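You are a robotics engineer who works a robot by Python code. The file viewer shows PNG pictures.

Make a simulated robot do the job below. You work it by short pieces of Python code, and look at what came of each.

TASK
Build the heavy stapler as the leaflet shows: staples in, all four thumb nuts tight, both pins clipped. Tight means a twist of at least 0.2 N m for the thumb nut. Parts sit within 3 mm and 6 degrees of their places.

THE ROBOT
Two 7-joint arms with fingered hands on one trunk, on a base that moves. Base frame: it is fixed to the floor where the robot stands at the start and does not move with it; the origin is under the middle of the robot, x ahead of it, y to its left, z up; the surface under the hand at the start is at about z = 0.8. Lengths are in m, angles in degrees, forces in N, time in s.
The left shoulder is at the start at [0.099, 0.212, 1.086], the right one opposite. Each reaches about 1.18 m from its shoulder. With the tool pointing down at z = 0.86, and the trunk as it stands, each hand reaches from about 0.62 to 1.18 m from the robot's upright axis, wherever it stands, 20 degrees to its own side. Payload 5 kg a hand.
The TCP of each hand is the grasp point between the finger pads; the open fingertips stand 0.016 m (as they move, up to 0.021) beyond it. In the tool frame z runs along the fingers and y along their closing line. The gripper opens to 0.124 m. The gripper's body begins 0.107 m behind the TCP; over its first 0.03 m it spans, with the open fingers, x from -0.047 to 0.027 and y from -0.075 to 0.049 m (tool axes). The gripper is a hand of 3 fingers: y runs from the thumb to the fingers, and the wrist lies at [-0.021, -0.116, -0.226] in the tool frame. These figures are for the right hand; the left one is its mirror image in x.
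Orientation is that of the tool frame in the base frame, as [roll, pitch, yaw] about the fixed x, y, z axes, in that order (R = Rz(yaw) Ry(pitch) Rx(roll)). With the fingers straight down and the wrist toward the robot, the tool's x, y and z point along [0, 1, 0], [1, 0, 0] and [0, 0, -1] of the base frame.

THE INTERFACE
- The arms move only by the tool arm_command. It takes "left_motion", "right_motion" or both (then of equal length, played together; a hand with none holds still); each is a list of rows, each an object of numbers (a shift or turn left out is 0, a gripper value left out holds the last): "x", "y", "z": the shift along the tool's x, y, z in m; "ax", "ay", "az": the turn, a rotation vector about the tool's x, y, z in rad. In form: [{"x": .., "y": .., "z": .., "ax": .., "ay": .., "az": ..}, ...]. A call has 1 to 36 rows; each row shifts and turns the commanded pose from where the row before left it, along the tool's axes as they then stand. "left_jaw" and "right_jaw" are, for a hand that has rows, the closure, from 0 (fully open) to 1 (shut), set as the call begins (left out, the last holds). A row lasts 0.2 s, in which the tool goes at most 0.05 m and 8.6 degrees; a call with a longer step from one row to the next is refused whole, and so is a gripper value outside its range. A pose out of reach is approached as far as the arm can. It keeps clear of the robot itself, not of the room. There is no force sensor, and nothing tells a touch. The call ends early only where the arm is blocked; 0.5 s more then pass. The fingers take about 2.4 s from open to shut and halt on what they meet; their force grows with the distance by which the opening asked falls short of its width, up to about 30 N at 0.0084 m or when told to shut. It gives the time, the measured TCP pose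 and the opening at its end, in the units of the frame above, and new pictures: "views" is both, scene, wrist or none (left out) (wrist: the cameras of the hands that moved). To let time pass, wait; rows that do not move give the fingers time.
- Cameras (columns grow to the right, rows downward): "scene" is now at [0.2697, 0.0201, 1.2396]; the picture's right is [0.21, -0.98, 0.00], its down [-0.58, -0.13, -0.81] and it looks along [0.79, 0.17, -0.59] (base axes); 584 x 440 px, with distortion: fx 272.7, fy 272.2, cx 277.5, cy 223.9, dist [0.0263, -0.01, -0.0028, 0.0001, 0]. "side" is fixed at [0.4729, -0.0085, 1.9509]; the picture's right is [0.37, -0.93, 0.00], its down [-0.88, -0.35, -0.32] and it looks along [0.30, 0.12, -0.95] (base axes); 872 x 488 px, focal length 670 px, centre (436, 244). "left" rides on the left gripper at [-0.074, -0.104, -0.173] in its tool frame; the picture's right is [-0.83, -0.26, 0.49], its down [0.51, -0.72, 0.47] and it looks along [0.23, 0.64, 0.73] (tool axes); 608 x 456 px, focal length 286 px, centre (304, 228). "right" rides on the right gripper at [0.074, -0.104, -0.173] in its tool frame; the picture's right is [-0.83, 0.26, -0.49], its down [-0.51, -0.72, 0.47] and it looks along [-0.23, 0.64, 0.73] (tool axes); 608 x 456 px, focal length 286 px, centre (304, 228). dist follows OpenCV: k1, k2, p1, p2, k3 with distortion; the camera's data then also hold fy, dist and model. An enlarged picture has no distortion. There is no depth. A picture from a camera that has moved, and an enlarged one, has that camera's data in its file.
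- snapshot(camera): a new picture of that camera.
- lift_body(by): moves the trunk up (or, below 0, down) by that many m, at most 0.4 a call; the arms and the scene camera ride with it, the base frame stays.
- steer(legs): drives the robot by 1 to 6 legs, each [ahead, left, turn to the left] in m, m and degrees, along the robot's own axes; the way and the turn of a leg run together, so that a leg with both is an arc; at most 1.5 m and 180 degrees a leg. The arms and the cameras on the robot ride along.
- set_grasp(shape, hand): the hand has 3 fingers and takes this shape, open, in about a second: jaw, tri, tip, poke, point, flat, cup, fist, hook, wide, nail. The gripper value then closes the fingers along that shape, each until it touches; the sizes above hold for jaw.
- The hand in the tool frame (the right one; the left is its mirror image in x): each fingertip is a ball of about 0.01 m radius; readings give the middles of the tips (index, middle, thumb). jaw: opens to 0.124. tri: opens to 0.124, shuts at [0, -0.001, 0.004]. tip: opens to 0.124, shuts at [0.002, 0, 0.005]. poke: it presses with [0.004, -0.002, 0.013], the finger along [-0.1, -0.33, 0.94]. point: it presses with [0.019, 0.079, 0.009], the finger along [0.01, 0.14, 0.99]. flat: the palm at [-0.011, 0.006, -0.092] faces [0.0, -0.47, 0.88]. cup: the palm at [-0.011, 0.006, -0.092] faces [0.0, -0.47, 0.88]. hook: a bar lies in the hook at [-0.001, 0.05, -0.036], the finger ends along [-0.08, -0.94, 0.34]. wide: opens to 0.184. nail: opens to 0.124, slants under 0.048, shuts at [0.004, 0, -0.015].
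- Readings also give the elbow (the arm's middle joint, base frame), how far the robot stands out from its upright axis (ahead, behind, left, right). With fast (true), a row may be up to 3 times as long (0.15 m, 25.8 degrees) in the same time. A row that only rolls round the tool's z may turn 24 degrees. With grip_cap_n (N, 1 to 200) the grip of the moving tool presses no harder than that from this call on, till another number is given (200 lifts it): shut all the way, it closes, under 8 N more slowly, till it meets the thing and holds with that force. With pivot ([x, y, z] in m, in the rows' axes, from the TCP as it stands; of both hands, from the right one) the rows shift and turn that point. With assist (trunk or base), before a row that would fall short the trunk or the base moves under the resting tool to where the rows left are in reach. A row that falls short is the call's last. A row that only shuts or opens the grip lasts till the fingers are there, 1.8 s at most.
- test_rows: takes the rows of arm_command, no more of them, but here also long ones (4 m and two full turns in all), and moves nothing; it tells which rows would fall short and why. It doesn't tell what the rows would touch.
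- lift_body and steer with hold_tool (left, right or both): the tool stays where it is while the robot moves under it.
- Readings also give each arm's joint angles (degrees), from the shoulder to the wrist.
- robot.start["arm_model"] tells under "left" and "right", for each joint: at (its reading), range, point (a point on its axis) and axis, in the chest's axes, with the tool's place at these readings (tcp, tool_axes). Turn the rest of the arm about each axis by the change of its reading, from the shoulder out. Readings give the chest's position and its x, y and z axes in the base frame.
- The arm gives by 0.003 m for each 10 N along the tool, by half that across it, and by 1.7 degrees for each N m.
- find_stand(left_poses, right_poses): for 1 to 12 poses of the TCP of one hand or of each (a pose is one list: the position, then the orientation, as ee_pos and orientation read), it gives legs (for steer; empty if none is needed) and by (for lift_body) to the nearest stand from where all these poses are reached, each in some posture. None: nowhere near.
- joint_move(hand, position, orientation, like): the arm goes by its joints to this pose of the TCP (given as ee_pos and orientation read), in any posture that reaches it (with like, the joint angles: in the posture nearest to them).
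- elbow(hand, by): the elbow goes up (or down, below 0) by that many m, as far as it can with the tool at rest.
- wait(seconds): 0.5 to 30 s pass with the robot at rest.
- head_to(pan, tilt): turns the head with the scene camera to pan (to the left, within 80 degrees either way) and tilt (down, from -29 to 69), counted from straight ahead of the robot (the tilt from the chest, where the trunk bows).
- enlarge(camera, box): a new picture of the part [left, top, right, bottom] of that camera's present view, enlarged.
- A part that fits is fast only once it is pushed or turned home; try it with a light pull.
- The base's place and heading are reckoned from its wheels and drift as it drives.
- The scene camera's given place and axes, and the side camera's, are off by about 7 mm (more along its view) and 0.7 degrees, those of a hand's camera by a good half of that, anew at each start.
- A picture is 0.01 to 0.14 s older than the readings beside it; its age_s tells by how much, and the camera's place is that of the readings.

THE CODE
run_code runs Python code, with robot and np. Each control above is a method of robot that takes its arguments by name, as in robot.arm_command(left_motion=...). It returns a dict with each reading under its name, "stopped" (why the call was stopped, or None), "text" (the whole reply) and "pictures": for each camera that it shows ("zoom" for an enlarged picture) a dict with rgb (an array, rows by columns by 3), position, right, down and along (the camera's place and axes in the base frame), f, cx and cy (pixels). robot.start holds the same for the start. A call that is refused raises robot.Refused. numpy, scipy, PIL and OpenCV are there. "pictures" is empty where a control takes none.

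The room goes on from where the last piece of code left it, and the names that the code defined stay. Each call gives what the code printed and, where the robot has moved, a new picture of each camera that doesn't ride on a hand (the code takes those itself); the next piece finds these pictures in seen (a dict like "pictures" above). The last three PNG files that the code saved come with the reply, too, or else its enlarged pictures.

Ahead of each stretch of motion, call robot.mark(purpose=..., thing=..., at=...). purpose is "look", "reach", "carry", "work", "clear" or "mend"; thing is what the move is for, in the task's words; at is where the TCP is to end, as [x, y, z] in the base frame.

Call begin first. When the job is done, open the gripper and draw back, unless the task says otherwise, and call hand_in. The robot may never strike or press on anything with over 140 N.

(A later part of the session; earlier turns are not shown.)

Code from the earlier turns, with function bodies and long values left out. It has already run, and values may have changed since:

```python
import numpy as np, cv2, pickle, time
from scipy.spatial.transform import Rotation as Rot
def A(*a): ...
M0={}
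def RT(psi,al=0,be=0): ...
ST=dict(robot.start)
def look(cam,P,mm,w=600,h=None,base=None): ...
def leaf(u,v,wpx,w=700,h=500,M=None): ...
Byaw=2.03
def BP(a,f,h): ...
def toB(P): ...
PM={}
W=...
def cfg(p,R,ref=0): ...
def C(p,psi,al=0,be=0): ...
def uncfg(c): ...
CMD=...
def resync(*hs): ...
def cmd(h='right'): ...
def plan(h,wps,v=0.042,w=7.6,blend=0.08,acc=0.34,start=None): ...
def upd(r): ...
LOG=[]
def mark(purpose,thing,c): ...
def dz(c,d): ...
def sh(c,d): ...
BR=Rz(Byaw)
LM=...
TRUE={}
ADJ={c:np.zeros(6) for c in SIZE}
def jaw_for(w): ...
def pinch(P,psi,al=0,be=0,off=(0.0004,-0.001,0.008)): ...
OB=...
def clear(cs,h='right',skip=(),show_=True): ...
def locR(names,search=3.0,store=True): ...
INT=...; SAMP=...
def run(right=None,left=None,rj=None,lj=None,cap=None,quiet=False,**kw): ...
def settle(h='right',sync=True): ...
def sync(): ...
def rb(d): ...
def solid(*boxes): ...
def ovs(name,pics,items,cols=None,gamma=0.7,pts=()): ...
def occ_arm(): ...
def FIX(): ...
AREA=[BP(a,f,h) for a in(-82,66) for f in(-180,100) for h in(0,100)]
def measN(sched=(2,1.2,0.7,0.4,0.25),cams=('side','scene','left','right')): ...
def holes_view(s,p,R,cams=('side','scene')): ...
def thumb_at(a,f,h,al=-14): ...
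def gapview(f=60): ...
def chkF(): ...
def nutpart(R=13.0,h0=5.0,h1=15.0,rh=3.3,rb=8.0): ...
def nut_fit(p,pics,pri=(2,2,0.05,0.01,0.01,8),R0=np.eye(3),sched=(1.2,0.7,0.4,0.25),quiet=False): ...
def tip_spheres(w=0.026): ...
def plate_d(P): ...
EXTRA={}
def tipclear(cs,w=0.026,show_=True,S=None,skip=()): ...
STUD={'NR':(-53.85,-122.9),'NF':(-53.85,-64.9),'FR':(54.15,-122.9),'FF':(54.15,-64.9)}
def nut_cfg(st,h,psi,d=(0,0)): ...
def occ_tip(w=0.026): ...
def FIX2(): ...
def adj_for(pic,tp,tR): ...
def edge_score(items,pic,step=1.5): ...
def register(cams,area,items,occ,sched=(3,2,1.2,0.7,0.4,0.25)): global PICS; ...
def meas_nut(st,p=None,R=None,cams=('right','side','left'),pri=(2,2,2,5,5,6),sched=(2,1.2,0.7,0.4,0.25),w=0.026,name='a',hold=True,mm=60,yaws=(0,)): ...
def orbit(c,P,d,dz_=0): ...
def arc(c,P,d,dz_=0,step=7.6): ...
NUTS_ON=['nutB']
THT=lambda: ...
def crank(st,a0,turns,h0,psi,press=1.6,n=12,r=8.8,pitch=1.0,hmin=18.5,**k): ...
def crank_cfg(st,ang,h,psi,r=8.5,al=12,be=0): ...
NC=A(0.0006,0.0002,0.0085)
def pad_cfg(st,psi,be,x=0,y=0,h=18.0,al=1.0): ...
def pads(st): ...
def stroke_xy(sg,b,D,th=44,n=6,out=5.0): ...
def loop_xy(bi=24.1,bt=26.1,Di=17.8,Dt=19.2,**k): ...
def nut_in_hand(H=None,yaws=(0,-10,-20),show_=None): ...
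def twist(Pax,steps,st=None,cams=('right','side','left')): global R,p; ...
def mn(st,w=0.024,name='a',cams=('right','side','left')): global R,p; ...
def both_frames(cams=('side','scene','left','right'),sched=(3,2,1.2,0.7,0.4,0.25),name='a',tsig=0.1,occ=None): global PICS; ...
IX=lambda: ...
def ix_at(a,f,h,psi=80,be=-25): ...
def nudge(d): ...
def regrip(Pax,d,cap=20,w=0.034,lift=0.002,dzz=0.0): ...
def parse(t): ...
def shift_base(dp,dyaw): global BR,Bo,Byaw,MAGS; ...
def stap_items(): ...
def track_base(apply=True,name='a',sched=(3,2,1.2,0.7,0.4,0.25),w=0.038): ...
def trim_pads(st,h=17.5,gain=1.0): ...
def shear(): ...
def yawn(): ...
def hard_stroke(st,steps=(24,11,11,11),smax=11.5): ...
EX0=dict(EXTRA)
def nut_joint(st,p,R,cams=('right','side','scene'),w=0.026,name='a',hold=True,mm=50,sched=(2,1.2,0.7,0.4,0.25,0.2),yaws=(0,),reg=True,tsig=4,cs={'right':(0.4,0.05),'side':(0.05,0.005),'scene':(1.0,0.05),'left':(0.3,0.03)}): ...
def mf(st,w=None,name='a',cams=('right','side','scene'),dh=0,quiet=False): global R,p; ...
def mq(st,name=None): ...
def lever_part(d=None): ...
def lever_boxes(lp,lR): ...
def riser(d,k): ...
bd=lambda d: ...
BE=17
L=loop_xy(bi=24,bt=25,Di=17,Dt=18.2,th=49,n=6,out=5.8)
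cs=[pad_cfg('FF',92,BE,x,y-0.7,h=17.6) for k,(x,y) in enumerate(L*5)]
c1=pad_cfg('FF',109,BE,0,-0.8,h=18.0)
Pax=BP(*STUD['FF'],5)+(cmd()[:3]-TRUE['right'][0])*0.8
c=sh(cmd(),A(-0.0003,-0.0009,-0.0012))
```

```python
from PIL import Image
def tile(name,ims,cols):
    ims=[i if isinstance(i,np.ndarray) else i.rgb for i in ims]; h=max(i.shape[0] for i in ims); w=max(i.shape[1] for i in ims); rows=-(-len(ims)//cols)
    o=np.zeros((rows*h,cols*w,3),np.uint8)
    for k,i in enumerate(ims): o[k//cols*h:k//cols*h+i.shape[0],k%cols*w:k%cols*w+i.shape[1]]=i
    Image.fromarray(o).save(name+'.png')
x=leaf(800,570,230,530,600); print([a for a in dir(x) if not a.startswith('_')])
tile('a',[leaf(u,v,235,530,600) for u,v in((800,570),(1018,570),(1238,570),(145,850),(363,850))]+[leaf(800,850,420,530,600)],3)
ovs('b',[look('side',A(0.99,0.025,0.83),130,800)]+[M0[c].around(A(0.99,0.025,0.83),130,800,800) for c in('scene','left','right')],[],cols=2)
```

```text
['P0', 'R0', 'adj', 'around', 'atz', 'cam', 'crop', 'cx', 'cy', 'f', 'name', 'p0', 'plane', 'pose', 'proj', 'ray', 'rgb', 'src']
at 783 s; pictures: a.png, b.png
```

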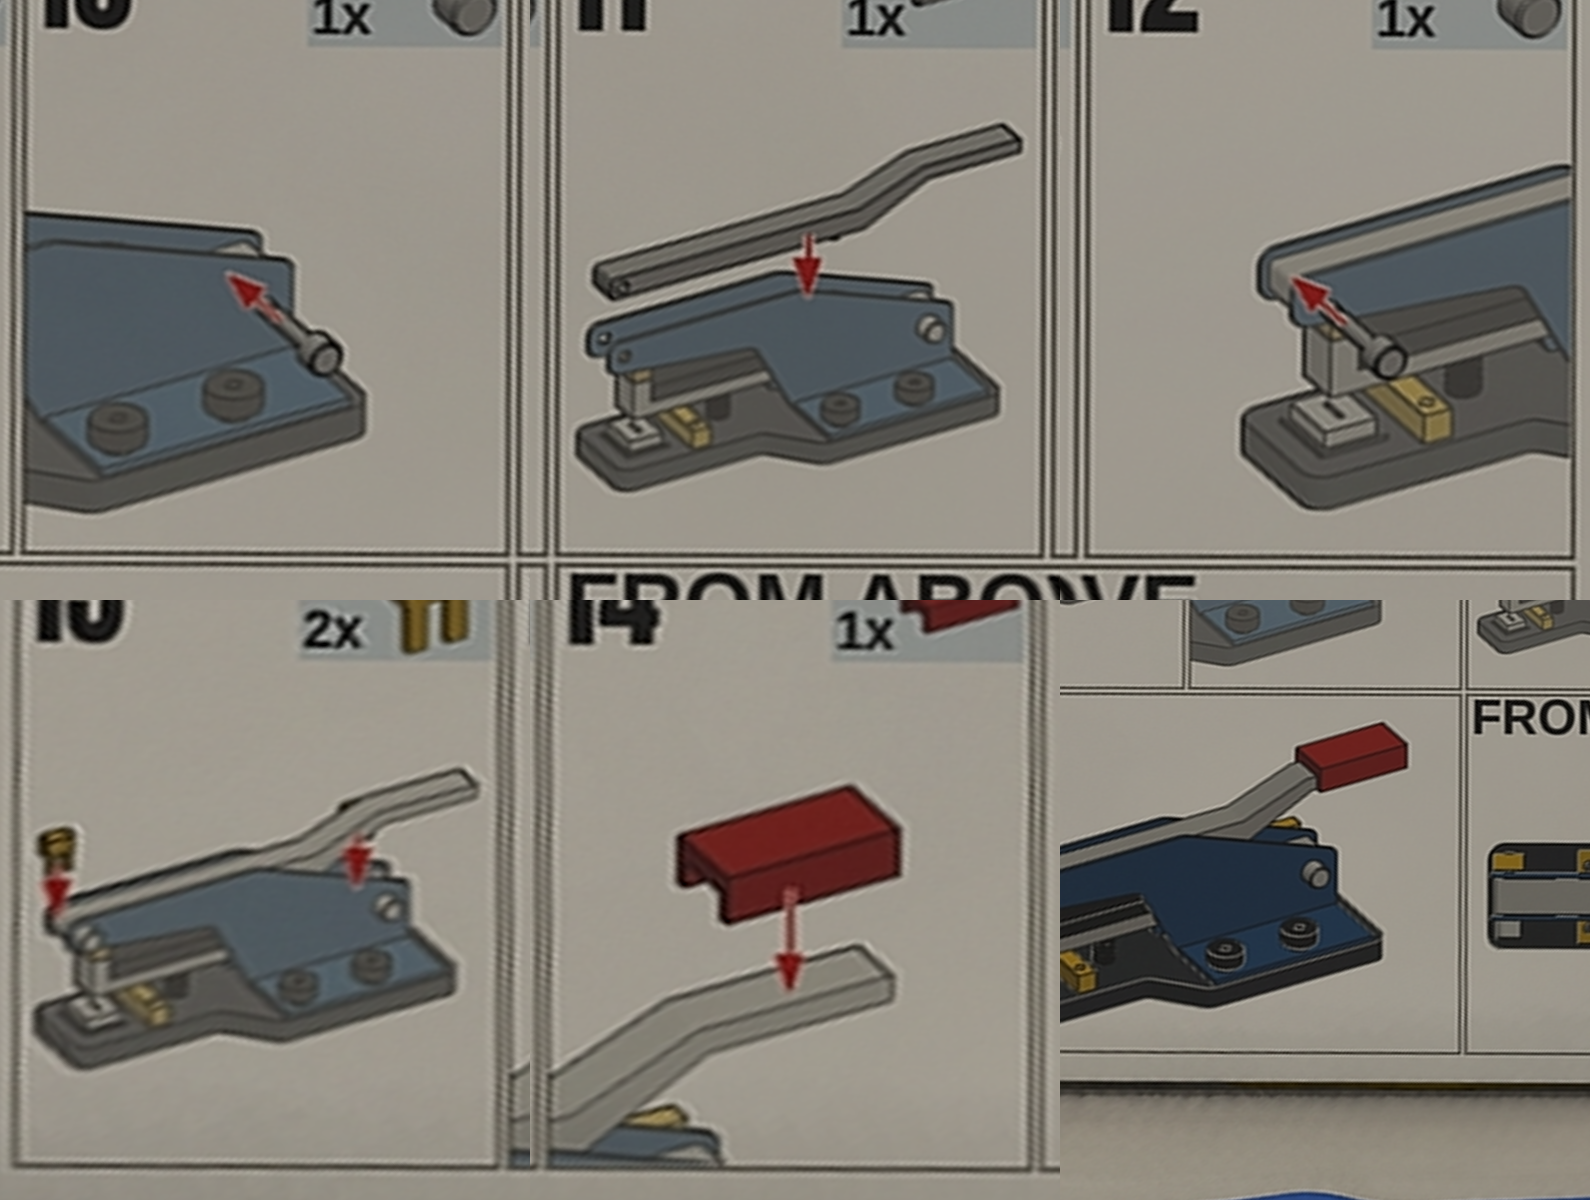

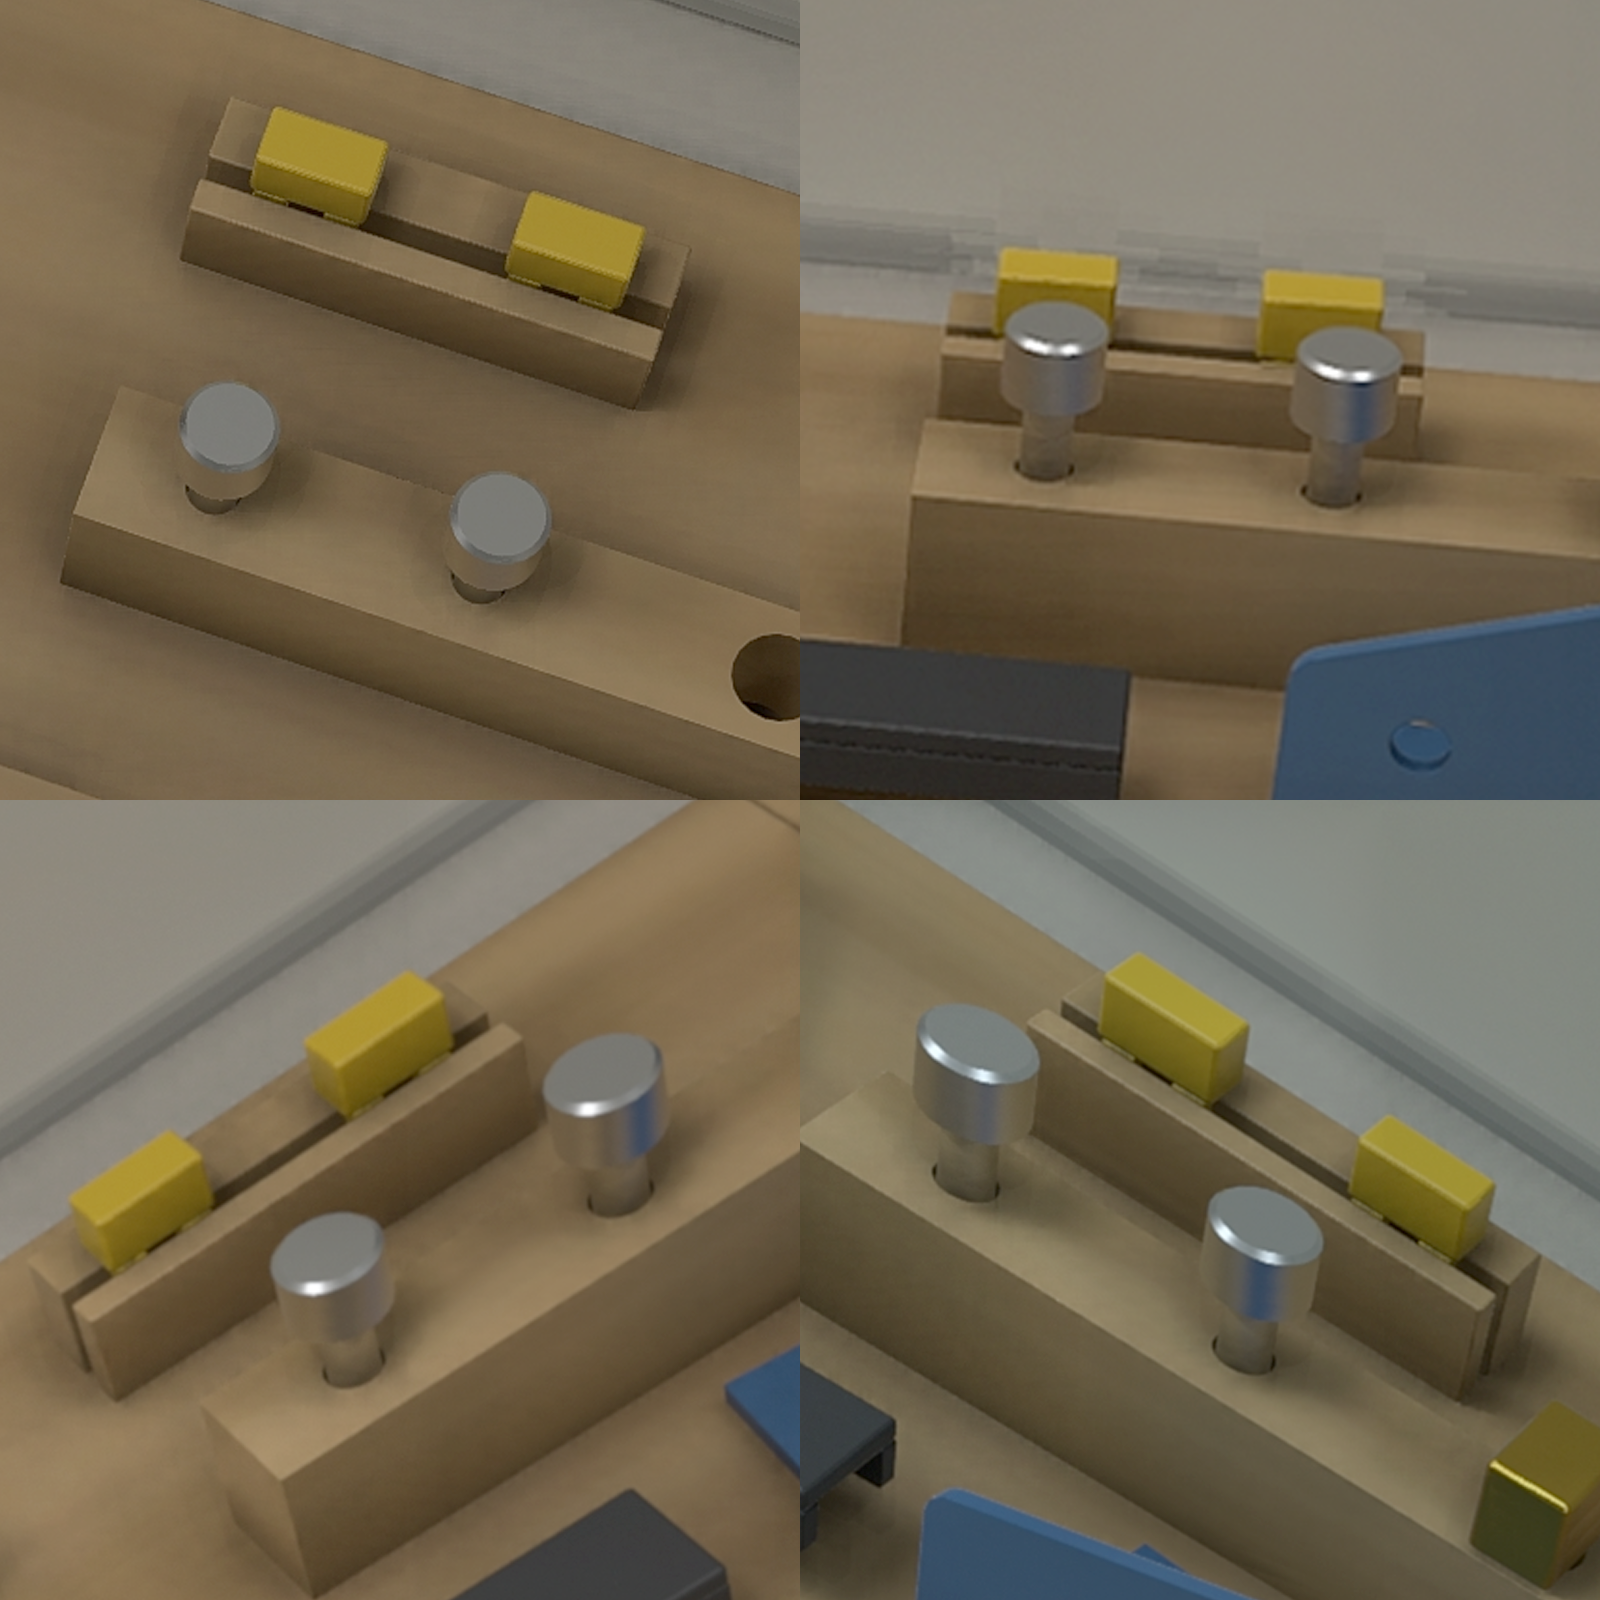

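```python
for k in('pinhead','stud'):
    P_=PM[k]; print(k,vars(P_).keys(),{a:(v if a!='L' else [np.round(l[[0,len(l)//2]],1).tolist() for l in v]) for a,v in vars(P_).items()})
print(LM['pin1'][1:],LM['pin2'][1:])
OB['lever']=(W['lever'][0]+W['lever'][1]@A(0,-0.07,0.018),W['lever'][1],A(0.012,0.162,0.019))
EXTRA.clear(); EXTRA.update({k:EX0[k] for k in('pinholder','clips','wall')}); EXTRA['pin1']=(A(0.9643,0.048,0.843),np.eye(3),A(0.008,0.008,0.013))
for k in NUTS_ON: EXTRA[k]=(W[k][0]+A(0,0,0.007),BR,A(0.0125,0.0125,0.007))
for bp in (30,40,50,60):
    print('=== beta pick',bp)
    g=pinch(A(0.9656,0.0028,0.851),1.5,1,bp,off=NC); b=tipclear([g],0.03,show_=False); print({k:v[:2] for k,v in b.items() if v[0]<30}); clear([g])
    for f,h in((-155,35),(83,78)):
        for a in(-75,-24):
            g=pinch(BP(a,f,h),Byaw+90,1,bp-90,off=NC); b=tipclear([g],0.014,show_=False); print(f,a,{k:v[:2] for k,v in b.items() if v[0]<20},end=''); clear([g],skip=('magazine','frameFseat','frameNseat'))
```

```text
pinhead dict_keys(['L', 'S', 'C']) {'L': [[[0.0, 7.0, 0.0], [-0.0, -7.0, 0.0]], [[0.0, 8.0, -1.0], [-0.0, -8.0, -1.0]], [[0.0, 8.0, -11.0], [-0.0, -8.0, -11.0]]], 'S': [], 'C': [(array([0., 0., 0.]), 8, -11, -1, array([0., 0., 1.]))]}
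stud dict_keys(['L', 'S', 'C']) {'L': [[[0.0, 2.2, 15.8], [-0.0, -2.2, 15.8]], [[0.0, 3.0, 0.0], [-0.0, -3.0, 0.0]]], 'S': [], 'C': [(array([0., 0., 0.]), 3, 0, 15, array([0., 0., 1.]))]}
(array([0.9643, 0.048 , 0.8558]), array([[1., 0., 0.],
       [0., 1., 0.],
       [0., 0., 1.]])) (array([0.9656, 0.0028, 0.8557]), array([[1., 0., 0.],
       [0., 1., 0.],
       [0., 0., 1.]]))
=== beta pick 30
{'pinholder': (13.6, 'th tip'), 'clips': (23.4, 'ix dip'), 'pin1': (29.8, 'ix tip')}
   clear {'wall': (0.062, 'hand6', 0)} q [ 91  42 -57  78  73 -49  34] ikerr 0.0
-155 -75 {'nutB': (8.9, 'ix tip')}   clear {'table': (0.062, 'hand6', 0)} q [  99   25 -113  142  -16  -79   18] ikerr 0.0334
-155 -24 {'plates': (-2.2, 'th tip'), 'nutB': (9.0, 'ix dip')}   clear {'table': (0.059, 'hand6', 0)} q [  93   32 -101  142  -10  -70    8] ikerr 0.0021
83 -75 {}   clear {} q [ 106   -6 -105  125    3  -89   21] ikerr 0.0
83 -24 {'plates': (-2.2, 'th tip')}   clear {} q [ 106   -3 -102  121    4  -82   19] ikerr 0.0
=== beta pick 40
{'pinholder': (13.5, 'th tip'), 'clips': (22.8, 'ix dip'), 'pin1': (29.8, 'ix tip')}
   clear {'wall': (0.062, 'hand6', 0), 'table': (0.077, 'hand7', 0)} q [ 88  43 -55  75  85 -44  28] ikerr 0.0
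-155 -75 {'nutB': (9.0, 'ix tip')}   clear {'table': (0.068, 'hand7', 0)} q [  97   28 -103  142    2  -73   14] ikerr 0.0349
-155 -24 {'plates': (-2.3, 'th tip'), 'nutB': (11.1, 'ix dip')}   clear {'table': (0.067, 'hand6', 0)} q [ 94  33 -96 142   6 -68   8] ikerr 0.0
83 -75 {}   clear {} q [106  -4 -99 125  13 -84  22] ikerr 0.0
83 -24 {'plates': (-2.3, 'th tip')}   clear {} q [106  -1 -98 121  15 -78  19] ikerr 0.0
=== beta pick 50
{'pinholder': (13.4, 'th tip'), 'clips': (22.0, 'ix dip'), 'pin1': (29.8, 'ix tip')}
   clear {'wall': (0.062, 'hand6', 0), 'table': (0.071, 'hand6', 0), 'lever': (0.071, 'hand1', 0)} q [ 85  42 -52  72  98 -41  20] ikerr 0.0
-155 -75 {'nutB': (9.0, 'ix tip')}   clear {'table': (0.073, 'hand7', 0)} q [ 96  31 -94 142  19 -69  10] ikerr 0.0242
-155 -24 {'plates': (-2.4, 'th tip'), 'nutB': (13.1, 'ix dip')}   clear {'table': (0.073, 'hand6', 0)} q [ 96  34 -91 140  21 -65   7] ikerr 0.0
83 -75 {}   clear {} q [105  -2 -95 123  24 -79  22] ikerr 0.0
83 -24 {'plates': (-2.4, 'th tip')}   clear {} q [106   1 -93 119  26 -74  18] ikerr 0.0
=== beta pick 60
{'pinholder': (13.3, 'th tip'), 'clips': (20.8, 'ix dip'), 'pin1': (29.9, 'ix tip')}
   clear {'wall': (0.061, 'hand6', 0), 'table': (0.063, 'hand6', 0), 'lever': (0.041, 'hand0', 0), 'riserF': (0.07, 'hand1', 0)} q [ 81  41 -48  68 111 -41  11] ikerr 0.0
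-155 -75 {'nutB': (9.1, 'ix tip')}   clear {'table': (0.078, 'hand7', 0)} q [ 96  33 -89 142  32 -67   9] ikerr 0.0056
-155 -24 {'plates': (-2.6, 'th tip'), 'nutB': (14.3, 'ix tip')}   clear {'table': (0.078, 'hand7', 0)} q [ 97  34 -87 137  36 -63   5] ikerr 0.0
83 -75 {}   clear {} q [105   0 -90 121  35 -75  21] ikerr 0.0
83 -24 {'plates': (-2.6, 'th tip')}   clear {} q [105   2 -89 116  37 -70  16] ikerr 0.0
at 783 s; pictures: none, as the robot has not moved
```

```python
def pin_pose(a,f,h,bq,roll,al=1):
    tR=Rot.from_rotvec(BR[:,0]*np.radians(roll)).as_matrix()@RT(Byaw+90,al,bq)
    return cfg(BP(a,f,h)-tR@NC,tR,92)
for bp in (45,55,62):
    for roll in (0,-10,-20,-30):
        for a in(-74,-24):
            g=pin_pose(a,-155,35,bp-90,roll); b=tipclear([g],0.014,show_=False); print(bp,roll,a,np.round(g[3:]),{k:v[:2] for k,v in b.items() if v[0]<20},end=''); clear([g],skip=('magazine','frameFseat','frameNseat','table'))
```

```text
45 0 -74 [ 92.   1. -45.] {'nutB': (8.6, 'ix tip')}   clear {} q [ 96  30 -97 142  11 -71  11] ikerr 0.0302
45 0 -24 [ 92.   1. -45.] {'plates': (-2.4, 'th tip'), 'nutB': (12.1, 'ix dip')}   clear {} q [ 95  34 -93 141  13 -67   7] ikerr 0.0
45 -10 -74 [ 92.  -9. -45.] {'flange': (18.9, 'ix tip'), 'nutB': (6.1, 'ix tip')}   clear {} q [ 104   23 -101  142   19  -81   12] ikerr 0.0182
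45 -10 -24 [ 92.  -9. -45.] {'plates': (-2.4, 'th tip'), 'flange': (18.2, 'ix tip'), 'nutB': (7.2, 'ix dip')}   clear {} q [102  28 -97 140  21 -75   6] ikerr 0.0
45 -20 -74 [ 92. -19. -45.] {'flange': (16.2, 'ix tip'), 'nutB': (3.9, 'ix tip')}   clear {} q [ 107   19 -102  142   26  -89   10] ikerr 0.0007
45 -20 -24 [ 92. -19. -45.] {'plates': (-2.4, 'th tip'), 'flange': (14.9, 'ix dip'), 'nutB': (2.5, 'ix dip')}   clear {} q [107  22 -99 137  28 -83   5] ikerr 0.0
45 -30 -74 [ 92. -29. -45.] {'flange': (13.7, 'ix tip'), 'nutB': (2.4, 'ix tip')}   clear {} q [ 111   13 -103  139   35  -95    9] ikerr 0.0
45 -30 -24 [ 92. -29. -45.] {'plates': (-2.4, 'th tip'), 'flange': (9.8, 'ix dip'), 'nutB': (-1.6, 'ix dip')}   clear {} q [ 111   16 -101  134   36  -89    3] ikerr 0.0
55 0 -74 [ 92.   1. -35.] {'nutB': (8.6, 'ix tip')}   clear {} q [ 96  32 -91 142  26 -68  10] ikerr 0.0149
55 0 -24 [ 92.   1. -35.] {'plates': (-2.5, 'th tip'), 'nutB': (14.1, 'ix dip')}   clear {} q [ 96  34 -89 139  28 -64   6] ikerr 0.0
55 -10 -74 [ 92.  -9. -35.] {'flange': (18.9, 'ix tip'), 'nutB': (6.2, 'ix tip')}   clear {} q [102  26 -94 142  31 -78  11] ikerr 0.0015
55 -10 -24 [ 92.  -9. -35.] {'plates': (-2.5, 'th tip'), 'flange': (18.2, 'ix tip'), 'nutB': (9.3, 'ix dip')}   clear {} q [102  28 -92 137  34 -73   5] ikerr 0.0
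55 -20 -74 [ 92. -19. -35.] {'flange': (16.2, 'ix tip'), 'nutB': (4.0, 'ix tip')}   clear {} q [107  20 -96 139  38 -86  10] ikerr 0.0
55 -20 -24 [ 92. -19. -35.] {'plates': (-2.5, 'th tip'), 'flange': (15.5, 'ix tip'), 'nutB': (4.5, 'ix dip')}   clear {} q [107  22 -94 134  40 -81   5] ikerr 0.0
55 -30 -74 [ 92. -29. -35.] {'flange': (13.7, 'ix tip'), 'nutB': (2.4, 'ix tip')}   clear {} q [110  14 -98 135  45 -92  10] ikerr 0.0
55 -30 -24 [ 92. -29. -35.] {'plates': (-2.5, 'th tip'), 'flange': (11.3, 'ix dip'), 'nutB': (0.3, 'ix dip')}   clear {} q [111  16 -97 131  46 -88   4] ikerr 0.0
62 0 -74 [ 92.   1. -28.] {'nutB': (8.7, 'ix tip')}   clear {} q [ 96  33 -88 142  34 -67   9] ikerr 0.0005
62 0 -24 [ 92.   1. -28.] {'plates': (-2.6, 'th tip'), 'nutB': (14.3, 'ix tip')}   clear {} q [ 97  34 -86 136  39 -62   4] ikerr 0.0
62 -10 -74 [ 92.  -9. -28.] {'flange': (19.0, 'ix tip'), 'nutB': (6.2, 'ix tip')}   clear {} q [102  27 -91 140  40 -76  10] ikerr 0.0
62 -10 -24 [ 92.  -9. -28.] {'plates': (-2.6, 'th tip'), 'flange': (18.3, 'ix tip'), 'nutB': (10.7, 'ix dip')}   clear {} q [102  29 -89 134  43 -72   4] ikerr 0.0
62 -20 -74 [ 92. -19. -28.] {'flange': (16.3, 'ix tip'), 'nutB': (4.0, 'ix tip')}   clear {} q [106  21 -93 137  46 -84  10] ikerr 0.0
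62 -20 -24 [ 92. -19. -28.] {'plates': (-2.6, 'th tip'), 'flange': (15.5, 'ix tip'), 'nutB': (5.9, 'ix dip')}   clear {} q [107  23 -91 131  48 -80   4] ikerr 0.0
62 -30 -74 [ 92. -29. -28.] {'flange': (13.8, 'ix tip'), 'nutB': (2.5, 'ix tip')}   clear {} q [110  15 -95 133  52 -91  10] ikerr 0.0
62 -30 -24 [ 92. -29. -28.] {'plates': (-2.6, 'th tip'), 'flange': (12.3, 'ix dip'), 'nutB': (1.6, 'ix dip')}   clear {} q [111  17 -94 128  53 -87   4] ikerr 0.0
at 783 s; pictures: none, as the robot has not moved
```

```python
import glob,re
txt={f:open(f).read() for f in glob.glob('mylib*.py')}
def showsrc(n):
    hits=[]
    for f in sorted(txt,key=lambda s:int(re.sub(r'\D','',s) or 1)):
        m=re.search(r'^def %s\(.*?(?=^\S)'%n,txt[f]+'\nx',re.S|re.M)
        if m: hits.append((f,m.group(0)))
    print('#',n,[h[0] for h in hits]); print(hits[-1][1] if hits else None)
for n in ['resync','upd','run','toRaw','toW','now','cmd','ik','fk','clear','tcp_from','snap','test','far','fitshape','wpts']: showsrc(n)
```

```text
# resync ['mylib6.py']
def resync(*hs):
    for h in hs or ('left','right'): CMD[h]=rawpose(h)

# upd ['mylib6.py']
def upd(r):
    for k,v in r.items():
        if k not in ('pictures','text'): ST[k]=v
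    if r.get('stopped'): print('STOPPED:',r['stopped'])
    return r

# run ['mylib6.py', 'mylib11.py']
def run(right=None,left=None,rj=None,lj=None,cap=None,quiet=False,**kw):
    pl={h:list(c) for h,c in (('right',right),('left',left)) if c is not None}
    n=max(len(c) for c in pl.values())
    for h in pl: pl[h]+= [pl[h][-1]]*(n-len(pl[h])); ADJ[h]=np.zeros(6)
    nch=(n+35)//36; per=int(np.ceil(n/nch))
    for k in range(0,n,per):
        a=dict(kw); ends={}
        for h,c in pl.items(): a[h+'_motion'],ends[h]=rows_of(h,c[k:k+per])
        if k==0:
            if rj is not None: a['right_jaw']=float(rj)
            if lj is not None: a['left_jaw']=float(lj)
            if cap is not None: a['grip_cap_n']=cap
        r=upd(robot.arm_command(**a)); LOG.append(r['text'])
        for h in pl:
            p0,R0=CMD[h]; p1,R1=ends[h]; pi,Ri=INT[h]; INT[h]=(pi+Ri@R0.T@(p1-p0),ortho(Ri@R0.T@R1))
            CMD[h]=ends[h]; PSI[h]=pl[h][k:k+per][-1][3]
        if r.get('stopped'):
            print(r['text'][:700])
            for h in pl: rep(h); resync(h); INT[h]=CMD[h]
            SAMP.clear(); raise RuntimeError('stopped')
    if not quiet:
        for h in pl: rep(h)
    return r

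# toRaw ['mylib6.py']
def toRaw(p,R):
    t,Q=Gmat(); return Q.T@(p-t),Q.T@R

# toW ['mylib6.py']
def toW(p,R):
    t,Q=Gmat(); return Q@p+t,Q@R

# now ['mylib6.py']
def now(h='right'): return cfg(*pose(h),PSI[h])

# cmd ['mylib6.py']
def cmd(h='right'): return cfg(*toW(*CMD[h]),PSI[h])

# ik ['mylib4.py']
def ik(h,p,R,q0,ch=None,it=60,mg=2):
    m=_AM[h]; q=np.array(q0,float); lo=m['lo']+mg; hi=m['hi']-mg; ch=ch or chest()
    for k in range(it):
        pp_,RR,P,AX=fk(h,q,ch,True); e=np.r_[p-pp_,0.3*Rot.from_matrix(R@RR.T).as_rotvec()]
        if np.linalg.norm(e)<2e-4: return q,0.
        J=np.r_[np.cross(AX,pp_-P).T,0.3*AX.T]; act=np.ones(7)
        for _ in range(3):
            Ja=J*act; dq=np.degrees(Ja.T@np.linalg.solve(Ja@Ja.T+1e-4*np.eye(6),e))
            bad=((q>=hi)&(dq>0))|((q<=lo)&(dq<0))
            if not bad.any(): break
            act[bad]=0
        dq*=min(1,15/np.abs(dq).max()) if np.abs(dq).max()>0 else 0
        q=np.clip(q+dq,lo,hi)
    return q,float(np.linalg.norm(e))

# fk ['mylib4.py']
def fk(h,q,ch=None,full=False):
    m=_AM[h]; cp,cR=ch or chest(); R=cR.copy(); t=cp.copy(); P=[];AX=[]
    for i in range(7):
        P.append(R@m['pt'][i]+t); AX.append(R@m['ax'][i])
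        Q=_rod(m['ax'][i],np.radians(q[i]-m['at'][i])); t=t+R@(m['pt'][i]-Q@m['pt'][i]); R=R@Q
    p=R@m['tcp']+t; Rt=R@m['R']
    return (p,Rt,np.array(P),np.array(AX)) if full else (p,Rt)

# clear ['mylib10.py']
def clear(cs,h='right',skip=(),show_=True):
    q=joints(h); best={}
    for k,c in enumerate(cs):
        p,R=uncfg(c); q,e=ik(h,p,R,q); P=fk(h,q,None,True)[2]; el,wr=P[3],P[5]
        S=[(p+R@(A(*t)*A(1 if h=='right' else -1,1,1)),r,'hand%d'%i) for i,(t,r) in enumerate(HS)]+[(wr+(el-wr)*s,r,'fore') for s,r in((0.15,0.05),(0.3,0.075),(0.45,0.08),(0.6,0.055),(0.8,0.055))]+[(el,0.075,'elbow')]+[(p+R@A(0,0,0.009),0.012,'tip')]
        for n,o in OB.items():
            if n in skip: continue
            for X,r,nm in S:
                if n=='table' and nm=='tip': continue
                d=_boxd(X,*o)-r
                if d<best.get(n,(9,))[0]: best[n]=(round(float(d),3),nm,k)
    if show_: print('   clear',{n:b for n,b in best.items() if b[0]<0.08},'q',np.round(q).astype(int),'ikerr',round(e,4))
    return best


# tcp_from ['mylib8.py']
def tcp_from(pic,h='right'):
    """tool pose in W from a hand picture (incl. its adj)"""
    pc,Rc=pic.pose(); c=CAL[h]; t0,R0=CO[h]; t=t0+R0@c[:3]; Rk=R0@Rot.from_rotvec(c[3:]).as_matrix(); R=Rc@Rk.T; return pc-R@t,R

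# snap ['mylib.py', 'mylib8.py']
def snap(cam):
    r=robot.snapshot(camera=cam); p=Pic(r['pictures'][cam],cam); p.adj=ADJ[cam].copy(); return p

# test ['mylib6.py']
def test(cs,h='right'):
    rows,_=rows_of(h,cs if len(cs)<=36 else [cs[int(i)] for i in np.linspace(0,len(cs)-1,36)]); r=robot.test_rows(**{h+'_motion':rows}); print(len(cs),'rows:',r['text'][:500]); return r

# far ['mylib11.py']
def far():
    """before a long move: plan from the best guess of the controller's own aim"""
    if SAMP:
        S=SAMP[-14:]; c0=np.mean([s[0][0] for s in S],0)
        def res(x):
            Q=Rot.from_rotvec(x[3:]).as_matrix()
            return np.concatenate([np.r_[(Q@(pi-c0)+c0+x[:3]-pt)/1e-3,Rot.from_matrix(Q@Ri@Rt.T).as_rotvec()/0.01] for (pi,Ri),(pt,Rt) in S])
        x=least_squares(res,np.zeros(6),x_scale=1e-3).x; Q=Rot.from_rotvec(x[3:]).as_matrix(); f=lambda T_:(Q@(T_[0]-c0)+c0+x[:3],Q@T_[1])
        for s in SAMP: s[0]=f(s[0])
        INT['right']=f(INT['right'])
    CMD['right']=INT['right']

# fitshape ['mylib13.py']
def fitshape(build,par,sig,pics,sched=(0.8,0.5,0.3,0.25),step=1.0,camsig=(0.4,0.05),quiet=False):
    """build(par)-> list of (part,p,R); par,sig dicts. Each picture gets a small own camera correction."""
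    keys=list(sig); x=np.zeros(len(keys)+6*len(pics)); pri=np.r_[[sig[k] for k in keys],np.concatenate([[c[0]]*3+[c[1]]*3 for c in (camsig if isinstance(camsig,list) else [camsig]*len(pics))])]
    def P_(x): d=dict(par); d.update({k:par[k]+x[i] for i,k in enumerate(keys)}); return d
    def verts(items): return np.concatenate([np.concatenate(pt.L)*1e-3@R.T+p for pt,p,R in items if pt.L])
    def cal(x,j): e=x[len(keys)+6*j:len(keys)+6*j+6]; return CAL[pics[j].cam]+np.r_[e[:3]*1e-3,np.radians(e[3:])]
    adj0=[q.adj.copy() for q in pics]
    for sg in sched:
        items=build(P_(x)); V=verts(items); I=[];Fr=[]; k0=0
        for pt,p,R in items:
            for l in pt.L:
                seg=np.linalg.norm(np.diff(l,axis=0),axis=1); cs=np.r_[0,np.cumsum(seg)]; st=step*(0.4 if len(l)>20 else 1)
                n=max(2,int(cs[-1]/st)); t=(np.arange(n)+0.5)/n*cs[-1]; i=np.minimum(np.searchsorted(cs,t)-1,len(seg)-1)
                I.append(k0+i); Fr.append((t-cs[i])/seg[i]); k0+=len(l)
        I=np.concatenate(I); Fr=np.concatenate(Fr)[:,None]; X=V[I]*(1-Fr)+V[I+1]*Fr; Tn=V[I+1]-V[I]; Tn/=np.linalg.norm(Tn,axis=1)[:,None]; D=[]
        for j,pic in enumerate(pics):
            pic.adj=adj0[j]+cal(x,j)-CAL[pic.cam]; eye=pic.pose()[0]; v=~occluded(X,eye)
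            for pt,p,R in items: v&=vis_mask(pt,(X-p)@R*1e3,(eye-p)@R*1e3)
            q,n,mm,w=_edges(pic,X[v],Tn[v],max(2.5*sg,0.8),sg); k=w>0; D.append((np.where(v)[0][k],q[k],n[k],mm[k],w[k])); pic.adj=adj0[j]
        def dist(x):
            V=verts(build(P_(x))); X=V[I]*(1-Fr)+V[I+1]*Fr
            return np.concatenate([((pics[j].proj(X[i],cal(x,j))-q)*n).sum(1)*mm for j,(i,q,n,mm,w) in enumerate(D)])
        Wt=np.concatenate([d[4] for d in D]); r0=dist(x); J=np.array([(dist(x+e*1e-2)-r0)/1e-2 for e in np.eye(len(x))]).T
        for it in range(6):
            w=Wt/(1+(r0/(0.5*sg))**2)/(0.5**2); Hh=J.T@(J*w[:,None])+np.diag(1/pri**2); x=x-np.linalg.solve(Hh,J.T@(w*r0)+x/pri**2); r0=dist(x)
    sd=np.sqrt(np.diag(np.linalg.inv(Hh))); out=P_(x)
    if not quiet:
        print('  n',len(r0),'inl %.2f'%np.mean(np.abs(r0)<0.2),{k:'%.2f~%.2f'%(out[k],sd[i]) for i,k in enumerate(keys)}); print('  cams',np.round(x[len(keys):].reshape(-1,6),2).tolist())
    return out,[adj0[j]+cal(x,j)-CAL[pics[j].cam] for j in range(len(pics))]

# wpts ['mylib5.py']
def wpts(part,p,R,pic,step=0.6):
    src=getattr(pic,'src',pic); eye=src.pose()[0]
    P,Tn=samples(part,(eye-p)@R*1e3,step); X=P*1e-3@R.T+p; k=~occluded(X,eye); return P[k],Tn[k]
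at 783 s; pictures: none, as the robot has not moved
```

```python
c=cmd(); up=sh(c,A(0.008,-0.004,0.03)); up[3]=62
mark('clear','thumb nut',dz(up,0.08))
run(right=[c]*3+plan('right',[up],v=0.015),rj=jaw_for(0.034),cap=8)
lp0=np.array(ST['left_ee_pos']); rp0=np.array(ST['right_ee_pos'])
r=upd(robot.lift_body(by=0.08,hold_tool='left')); LOG.append(r['text']); print(r['text'][:1200])
resync(); INT['right']=CMD['right']; INT['left']=CMD['left']; SAMP.clear()
print(np.array(ST['left_ee_pos'])-lp0,np.array(ST['right_ee_pos'])-rp0)
TRUE['right']=uncfg(cmd()); ADJ['scene']=np.zeros(6)
o=track_base(apply=False,name=None)
register(('right','side','left','scene'),AREA,stap_items(),lambda:occ_tip(0.036)); settle(sync=False)
both_frames()
```

```text
right at [0.6215 0.394  0.8663] [61.7  1.1 16.9] err mm/deg [ 0.3  0.7  0.5 -0.3  0.1 -0.1] w 0.0335 q [ 94  23 -72 109  70 -62  23] elb [ 0.52 -0.17  0.99] t 786.0
t: 788.0
left_ee_pos: [0.525, 0.7314, 0.897]
left_orientation: [135.0, 0.3, 48.0]
left_gripper_width: 0.0188
left_shape: jaw
left_fingertips: [[-0.0083, 0.0185, 0.0053], [0.0148, 0.0197, 0.0055], [0.0001, -0.0198, 0.004]]
left_joint angles: [14.7, 23.8, 49.1, 101.8, 104.4, -85.3, -67.2]
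left_elbow: [0.0456, 0.6258, 0.843]
right_ee_pos: [0.6154, 0.3942, 0.9469]
right_orientation: [179.0, -17.1, 152.5]
right_gripper_width: 0.0335
right_shape: tip
right_fingertips: [[0.0016, 0.0275, 0.0052], [-0.0131, -0.004, -0.0577], [0.0004, -0.0275, 0.004]]
right_joint angles: [77.4, 18.3, -59.4, 106.0, 66.2, -72.6, 15.2]
right_elbow: [0.4771, -0.1346, 0.9999]
trunk travel left (down, up): [-0.459, 0.104]
robot x, y, heading: [0.0334, 0.1953, 0.2]
stands out: [0.663, 0.26, 0.778, 0.416]
chest position: [0.0774, 0.1972, 1.2763]
chest axes: [[0.9081, 0.0003, -0.4187], [-0.0003, 1.0, 0.0], [0.4187, 0.0002, 0.9081]]
head pan, tilt: [0.1, 42.0]
[-0.0001 -0.0003 -0.0005] [-0.0014 -0.0003  0.0768]
  n 2683 inl 0.69 {'x': '0.06~0.03', 'y': '0.08~0.04', 'r': '-0.02~0.01'}
  cams [[0.0, -0.0, -0.0, -0.0, -0.0, 0.0]]
   score (np.float32(1164.0356), np.int64(1939))
   reg  right 1110/1926 side 1171/1942 left 820/1615 scene 1122/1963
   true right [0.6212 0.3928 0.9434] [62.14  1.01 17.21] true-cmd [ 1.27 -1.15  0.3   0.02  0.13  0.32]
  n 7583 inl 0.78 {'xN': '-0.17~0.05', 'yN': '0.30~0.06', 'zN': '-0.10~0.05', 'tN': '-0.04~0.03', 'rN': '0.30~0.02', 'xF': '0.28~0.06', 'yF': '0.53~0.06', 'zF': '-0.12~0.06', 'tF': '0.05~0.04', 'rF': '-0.53~0.02'}
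  cams [[-0.01, 0.06, -0.05, -0.01, -0.0, -0.0], [0.24, -0.23, -0.44, -0.01, -0.01, 0.01], [0.27, 0.14, -0.4, 0.07, -0.05, 0.06], [1.67, -0.91, -1.0, -0.11, -0.08, 0.02]]
   hole -65 [-0.31  0.09 -0.13]
   hole -123 [-0.01  0.09 -0.13]
   heel [-12.44 -49.59  -0.1 ] [ -11.79 -174.59   -0.1 ] nose [-13.17  83.41  77.89]
   hole -65 [ 0.57  0.13 -0.15]
   hole -123 [ 0.03  0.13 -0.16]
   heel [ 13.06 -49.38  -0.11] [  11.9  -174.38   -0.12] nose [14.37 83.61 77.89]
at 788 s; pictures: scene, side, a.png
```

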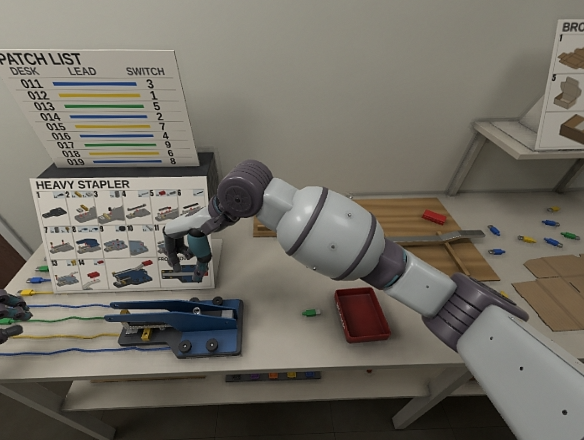

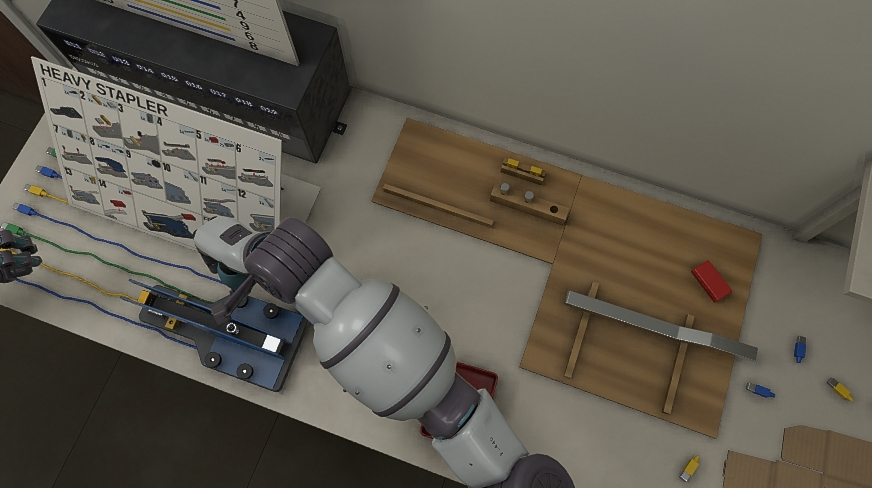

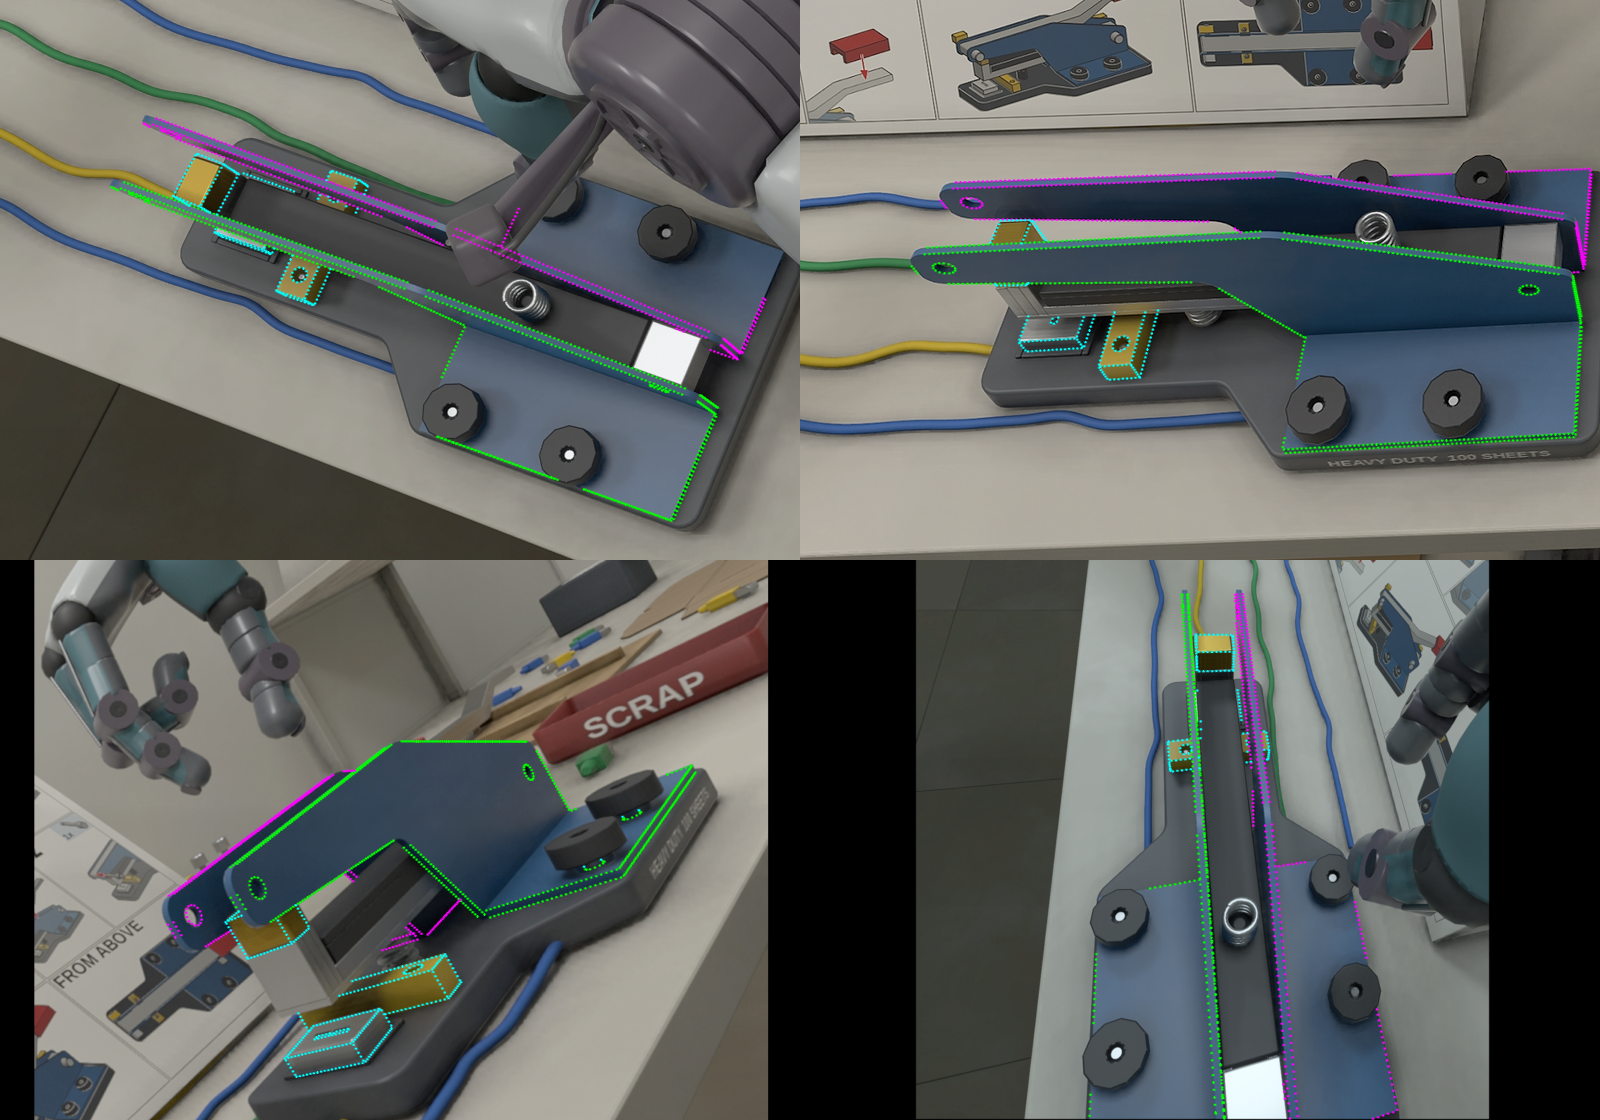

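```python
for bp in (45,55):
    g=pinch(A(0.9656,0.0028,0.851),1.5,1,bp,off=NC); b=tipclear([g],0.03,show_=False); print(bp,{k:v[:2] for k,v in b.items() if v[0]<30}); clear([g])
    for roll in (0,-8):
        for f,h in((-155,35),(83,78)):
          for a in(-74,-24):
            g=pin_pose(a,f,h,bp-90,roll); b=tipclear([g],0.014,show_=False); print(bp,roll,f,a,{k:v[:2] for k,v in b.items() if v[0]<20},end=''); clear([g],skip=('magazine','frameFseat','frameNseat','table'))
```

```text
45 {'pinholder': (13.5, 'th tip'), 'clips': (22.4, 'ix dip'), 'pin1': (29.8, 'ix tip')}
   clear {'wall': (0.062, 'hand6', 0), 'table': (0.075, 'hand7', 0)} q [ 70  32 -35  65  82 -49  13] ikerr 0.0
45 0 -155 -74 {'nutB': (8.6, 'ix tip')}   clear {} q [ 66  34 -86 139   2 -65  -5] ikerr 0.0
45 0 -155 -24 {'plates': (-2.4, 'th tip'), 'nutB': (12.1, 'ix dip')}   clear {} q [ 68  35 -82 134   8 -60  -8] ikerr 0.0
45 0 83 -74 {}   clear {} q [ 80   1 -94 119   6 -78   8] ikerr 0.0
45 0 83 -24 {'plates': (-2.4, 'th tip')}   clear {} q [ 81   3 -91 115   9 -72   5] ikerr 0.0
45 -8 -155 -74 {'flange': (19.4, 'ix tip'), 'nutB': (6.6, 'ix tip')}   clear {} q [ 72  30 -90 138   6 -74  -5] ikerr 0.0
45 -8 -155 -24 {'plates': (-2.4, 'th tip'), 'flange': (18.7, 'ix tip'), 'nutB': (8.2, 'ix dip')}   clear {} q [ 74  31 -87 134  11 -69  -9] ikerr 0.0
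45 -8 83 -74 {}   clear {} q [ 85  -3 -96 117  14 -83   7] ikerr 0.0
45 -8 83 -24 {'plates': (-2.4, 'th tip')}   clear {} q [ 86  -1 -93 113  16 -78   3] ikerr 0.0
55 {'pinholder': (13.3, 'th tip'), 'clips': (21.4, 'ix dip'), 'pin1': (29.9, 'ix tip')}
   clear {'wall': (0.062, 'hand6', 0), 'table': (0.067, 'hand6', 0), 'lever': (0.059, 'hand0', 0)} q [ 68  30 -31  60  94 -49   5] ikerr 0.0
55 0 -155 -74 {'nutB': (8.6, 'ix tip')}   clear {} q [ 68  34 -81 138  17 -65  -6] ikerr 0.0
55 0 -155 -24 {'plates': (-2.5, 'th tip'), 'nutB': (14.1, 'ix dip')}   clear {} q [ 70  34 -78 132  23 -61  -9] ikerr 0.0
55 0 83 -74 {}   clear {} q [ 81   2 -89 118  18 -76   8] ikerr 0.0
55 0 83 -24 {'plates': (-2.5, 'th tip')}   clear {} q [ 82   3 -86 114  21 -71   4] ikerr 0.0
55 -8 -155 -74 {'flange': (19.5, 'ix tip'), 'nutB': (6.6, 'ix tip')}   clear {} q [ 74  30 -85 137  20 -74  -5] ikerr 0.0
55 -8 -155 -24 {'plates': (-2.5, 'th tip'), 'flange': (18.8, 'ix tip'), 'nutB': (10.2, 'ix dip')}   clear {} q [ 75  30 -82 132  25 -70  -9] ikerr 0.0
55 -8 83 -74 {}   clear {} q [ 85  -2 -91 115  24 -81   7] ikerr 0.0
55 -8 83 -24 {'plates': (-2.5, 'th tip')}   clear {} q [ 86   0 -88 111  27 -77   3] ikerr 0.0
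at 788 s; pictures: none, as the robot has not moved
```

```python
sync(); BP_=55
gP=pinch(A(0.9656,0.0028,0.8507),1.5,1,BP_,off=NC); hP=dz(gP,0.035)
cs=plan('right',[C(A(0.67,0.25,0.965),50,1,22),dz(sh(hP,A(-0.02,0.0,0)),0.04),hP],v=[0.042,0.042,0.03],blend=[0.08,0.04])
b=tipclear(cs,0.03); b2=clear(cs); print(len(cs))
if min(v[0] for v in b.values())>8:
    mark('reach','pin',gP); run(right=cs,rj=jaw_for(0.029),cap=8)
    q=locR(['pin1','pin2'],search=5); settle(sync=False)
    ovs('a',[look('right',A(0.965,0.02,0.845),130,800),look('side',A(0.965,0.02,0.845),160,800)],[LM['pin1'],LM['pin2']])
```

```text
tipclear {'plates': (50.2, 'th tip', 0), 'leaflet': (68.5, 'mi pip', 2), 'flange': (112.5, 'th tip', 0), 'pinholder': (46.4, 'th tip', 16), 'clips': (51.8, 'ix tip', 16), 'wall': (65.8, 'ix pip', 16), 'pin1': (40.0, 'th tip', 16), 'nutB': (132.9, 'th tip', 0), 'nutC': (133.9, 'th tip', 0), 'nutA': (99.3, 'th tip', 0), 'nutD': (99.7, 'ix tip', 0)}
   clear {'leaflet': (0.071, 'hand6', 3), 'wall': (0.062, 'hand6', 16), 'magazine': (0.065, 'tip', 0), 'frameFseat': (0.047, 'tip', 0), 'frameNseat': (0.07, 'tip', 0)} q [ 69  31 -30  63  90 -50  10] ikerr 0.0
17
right at [ 0.9633 -0.0065  0.8903] [ 1.5  1.1 55. ] err mm/deg [-2.2 -2.   0.2 -0.   0.1  0. ] w 0.0284 q [ 68  31 -29  64  90 -51  10] elb [ 0.41 -0.25  0.99] t 791.6
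   right  pin1(-3.41,-1.70|0.30)
   adj right [ 2.76  1.28 -0.12] [-0.07  0.13 -0.04] res {'pin1': 0.04}
   true right [ 0.9633 -0.0094  0.8894] [ 1.48  1.14 54.9 ] true-cmd [-2.26 -4.94 -0.7  -0.02  0.14 -0.1 ]
at 792 s; pictures: scene, side, a.png
```

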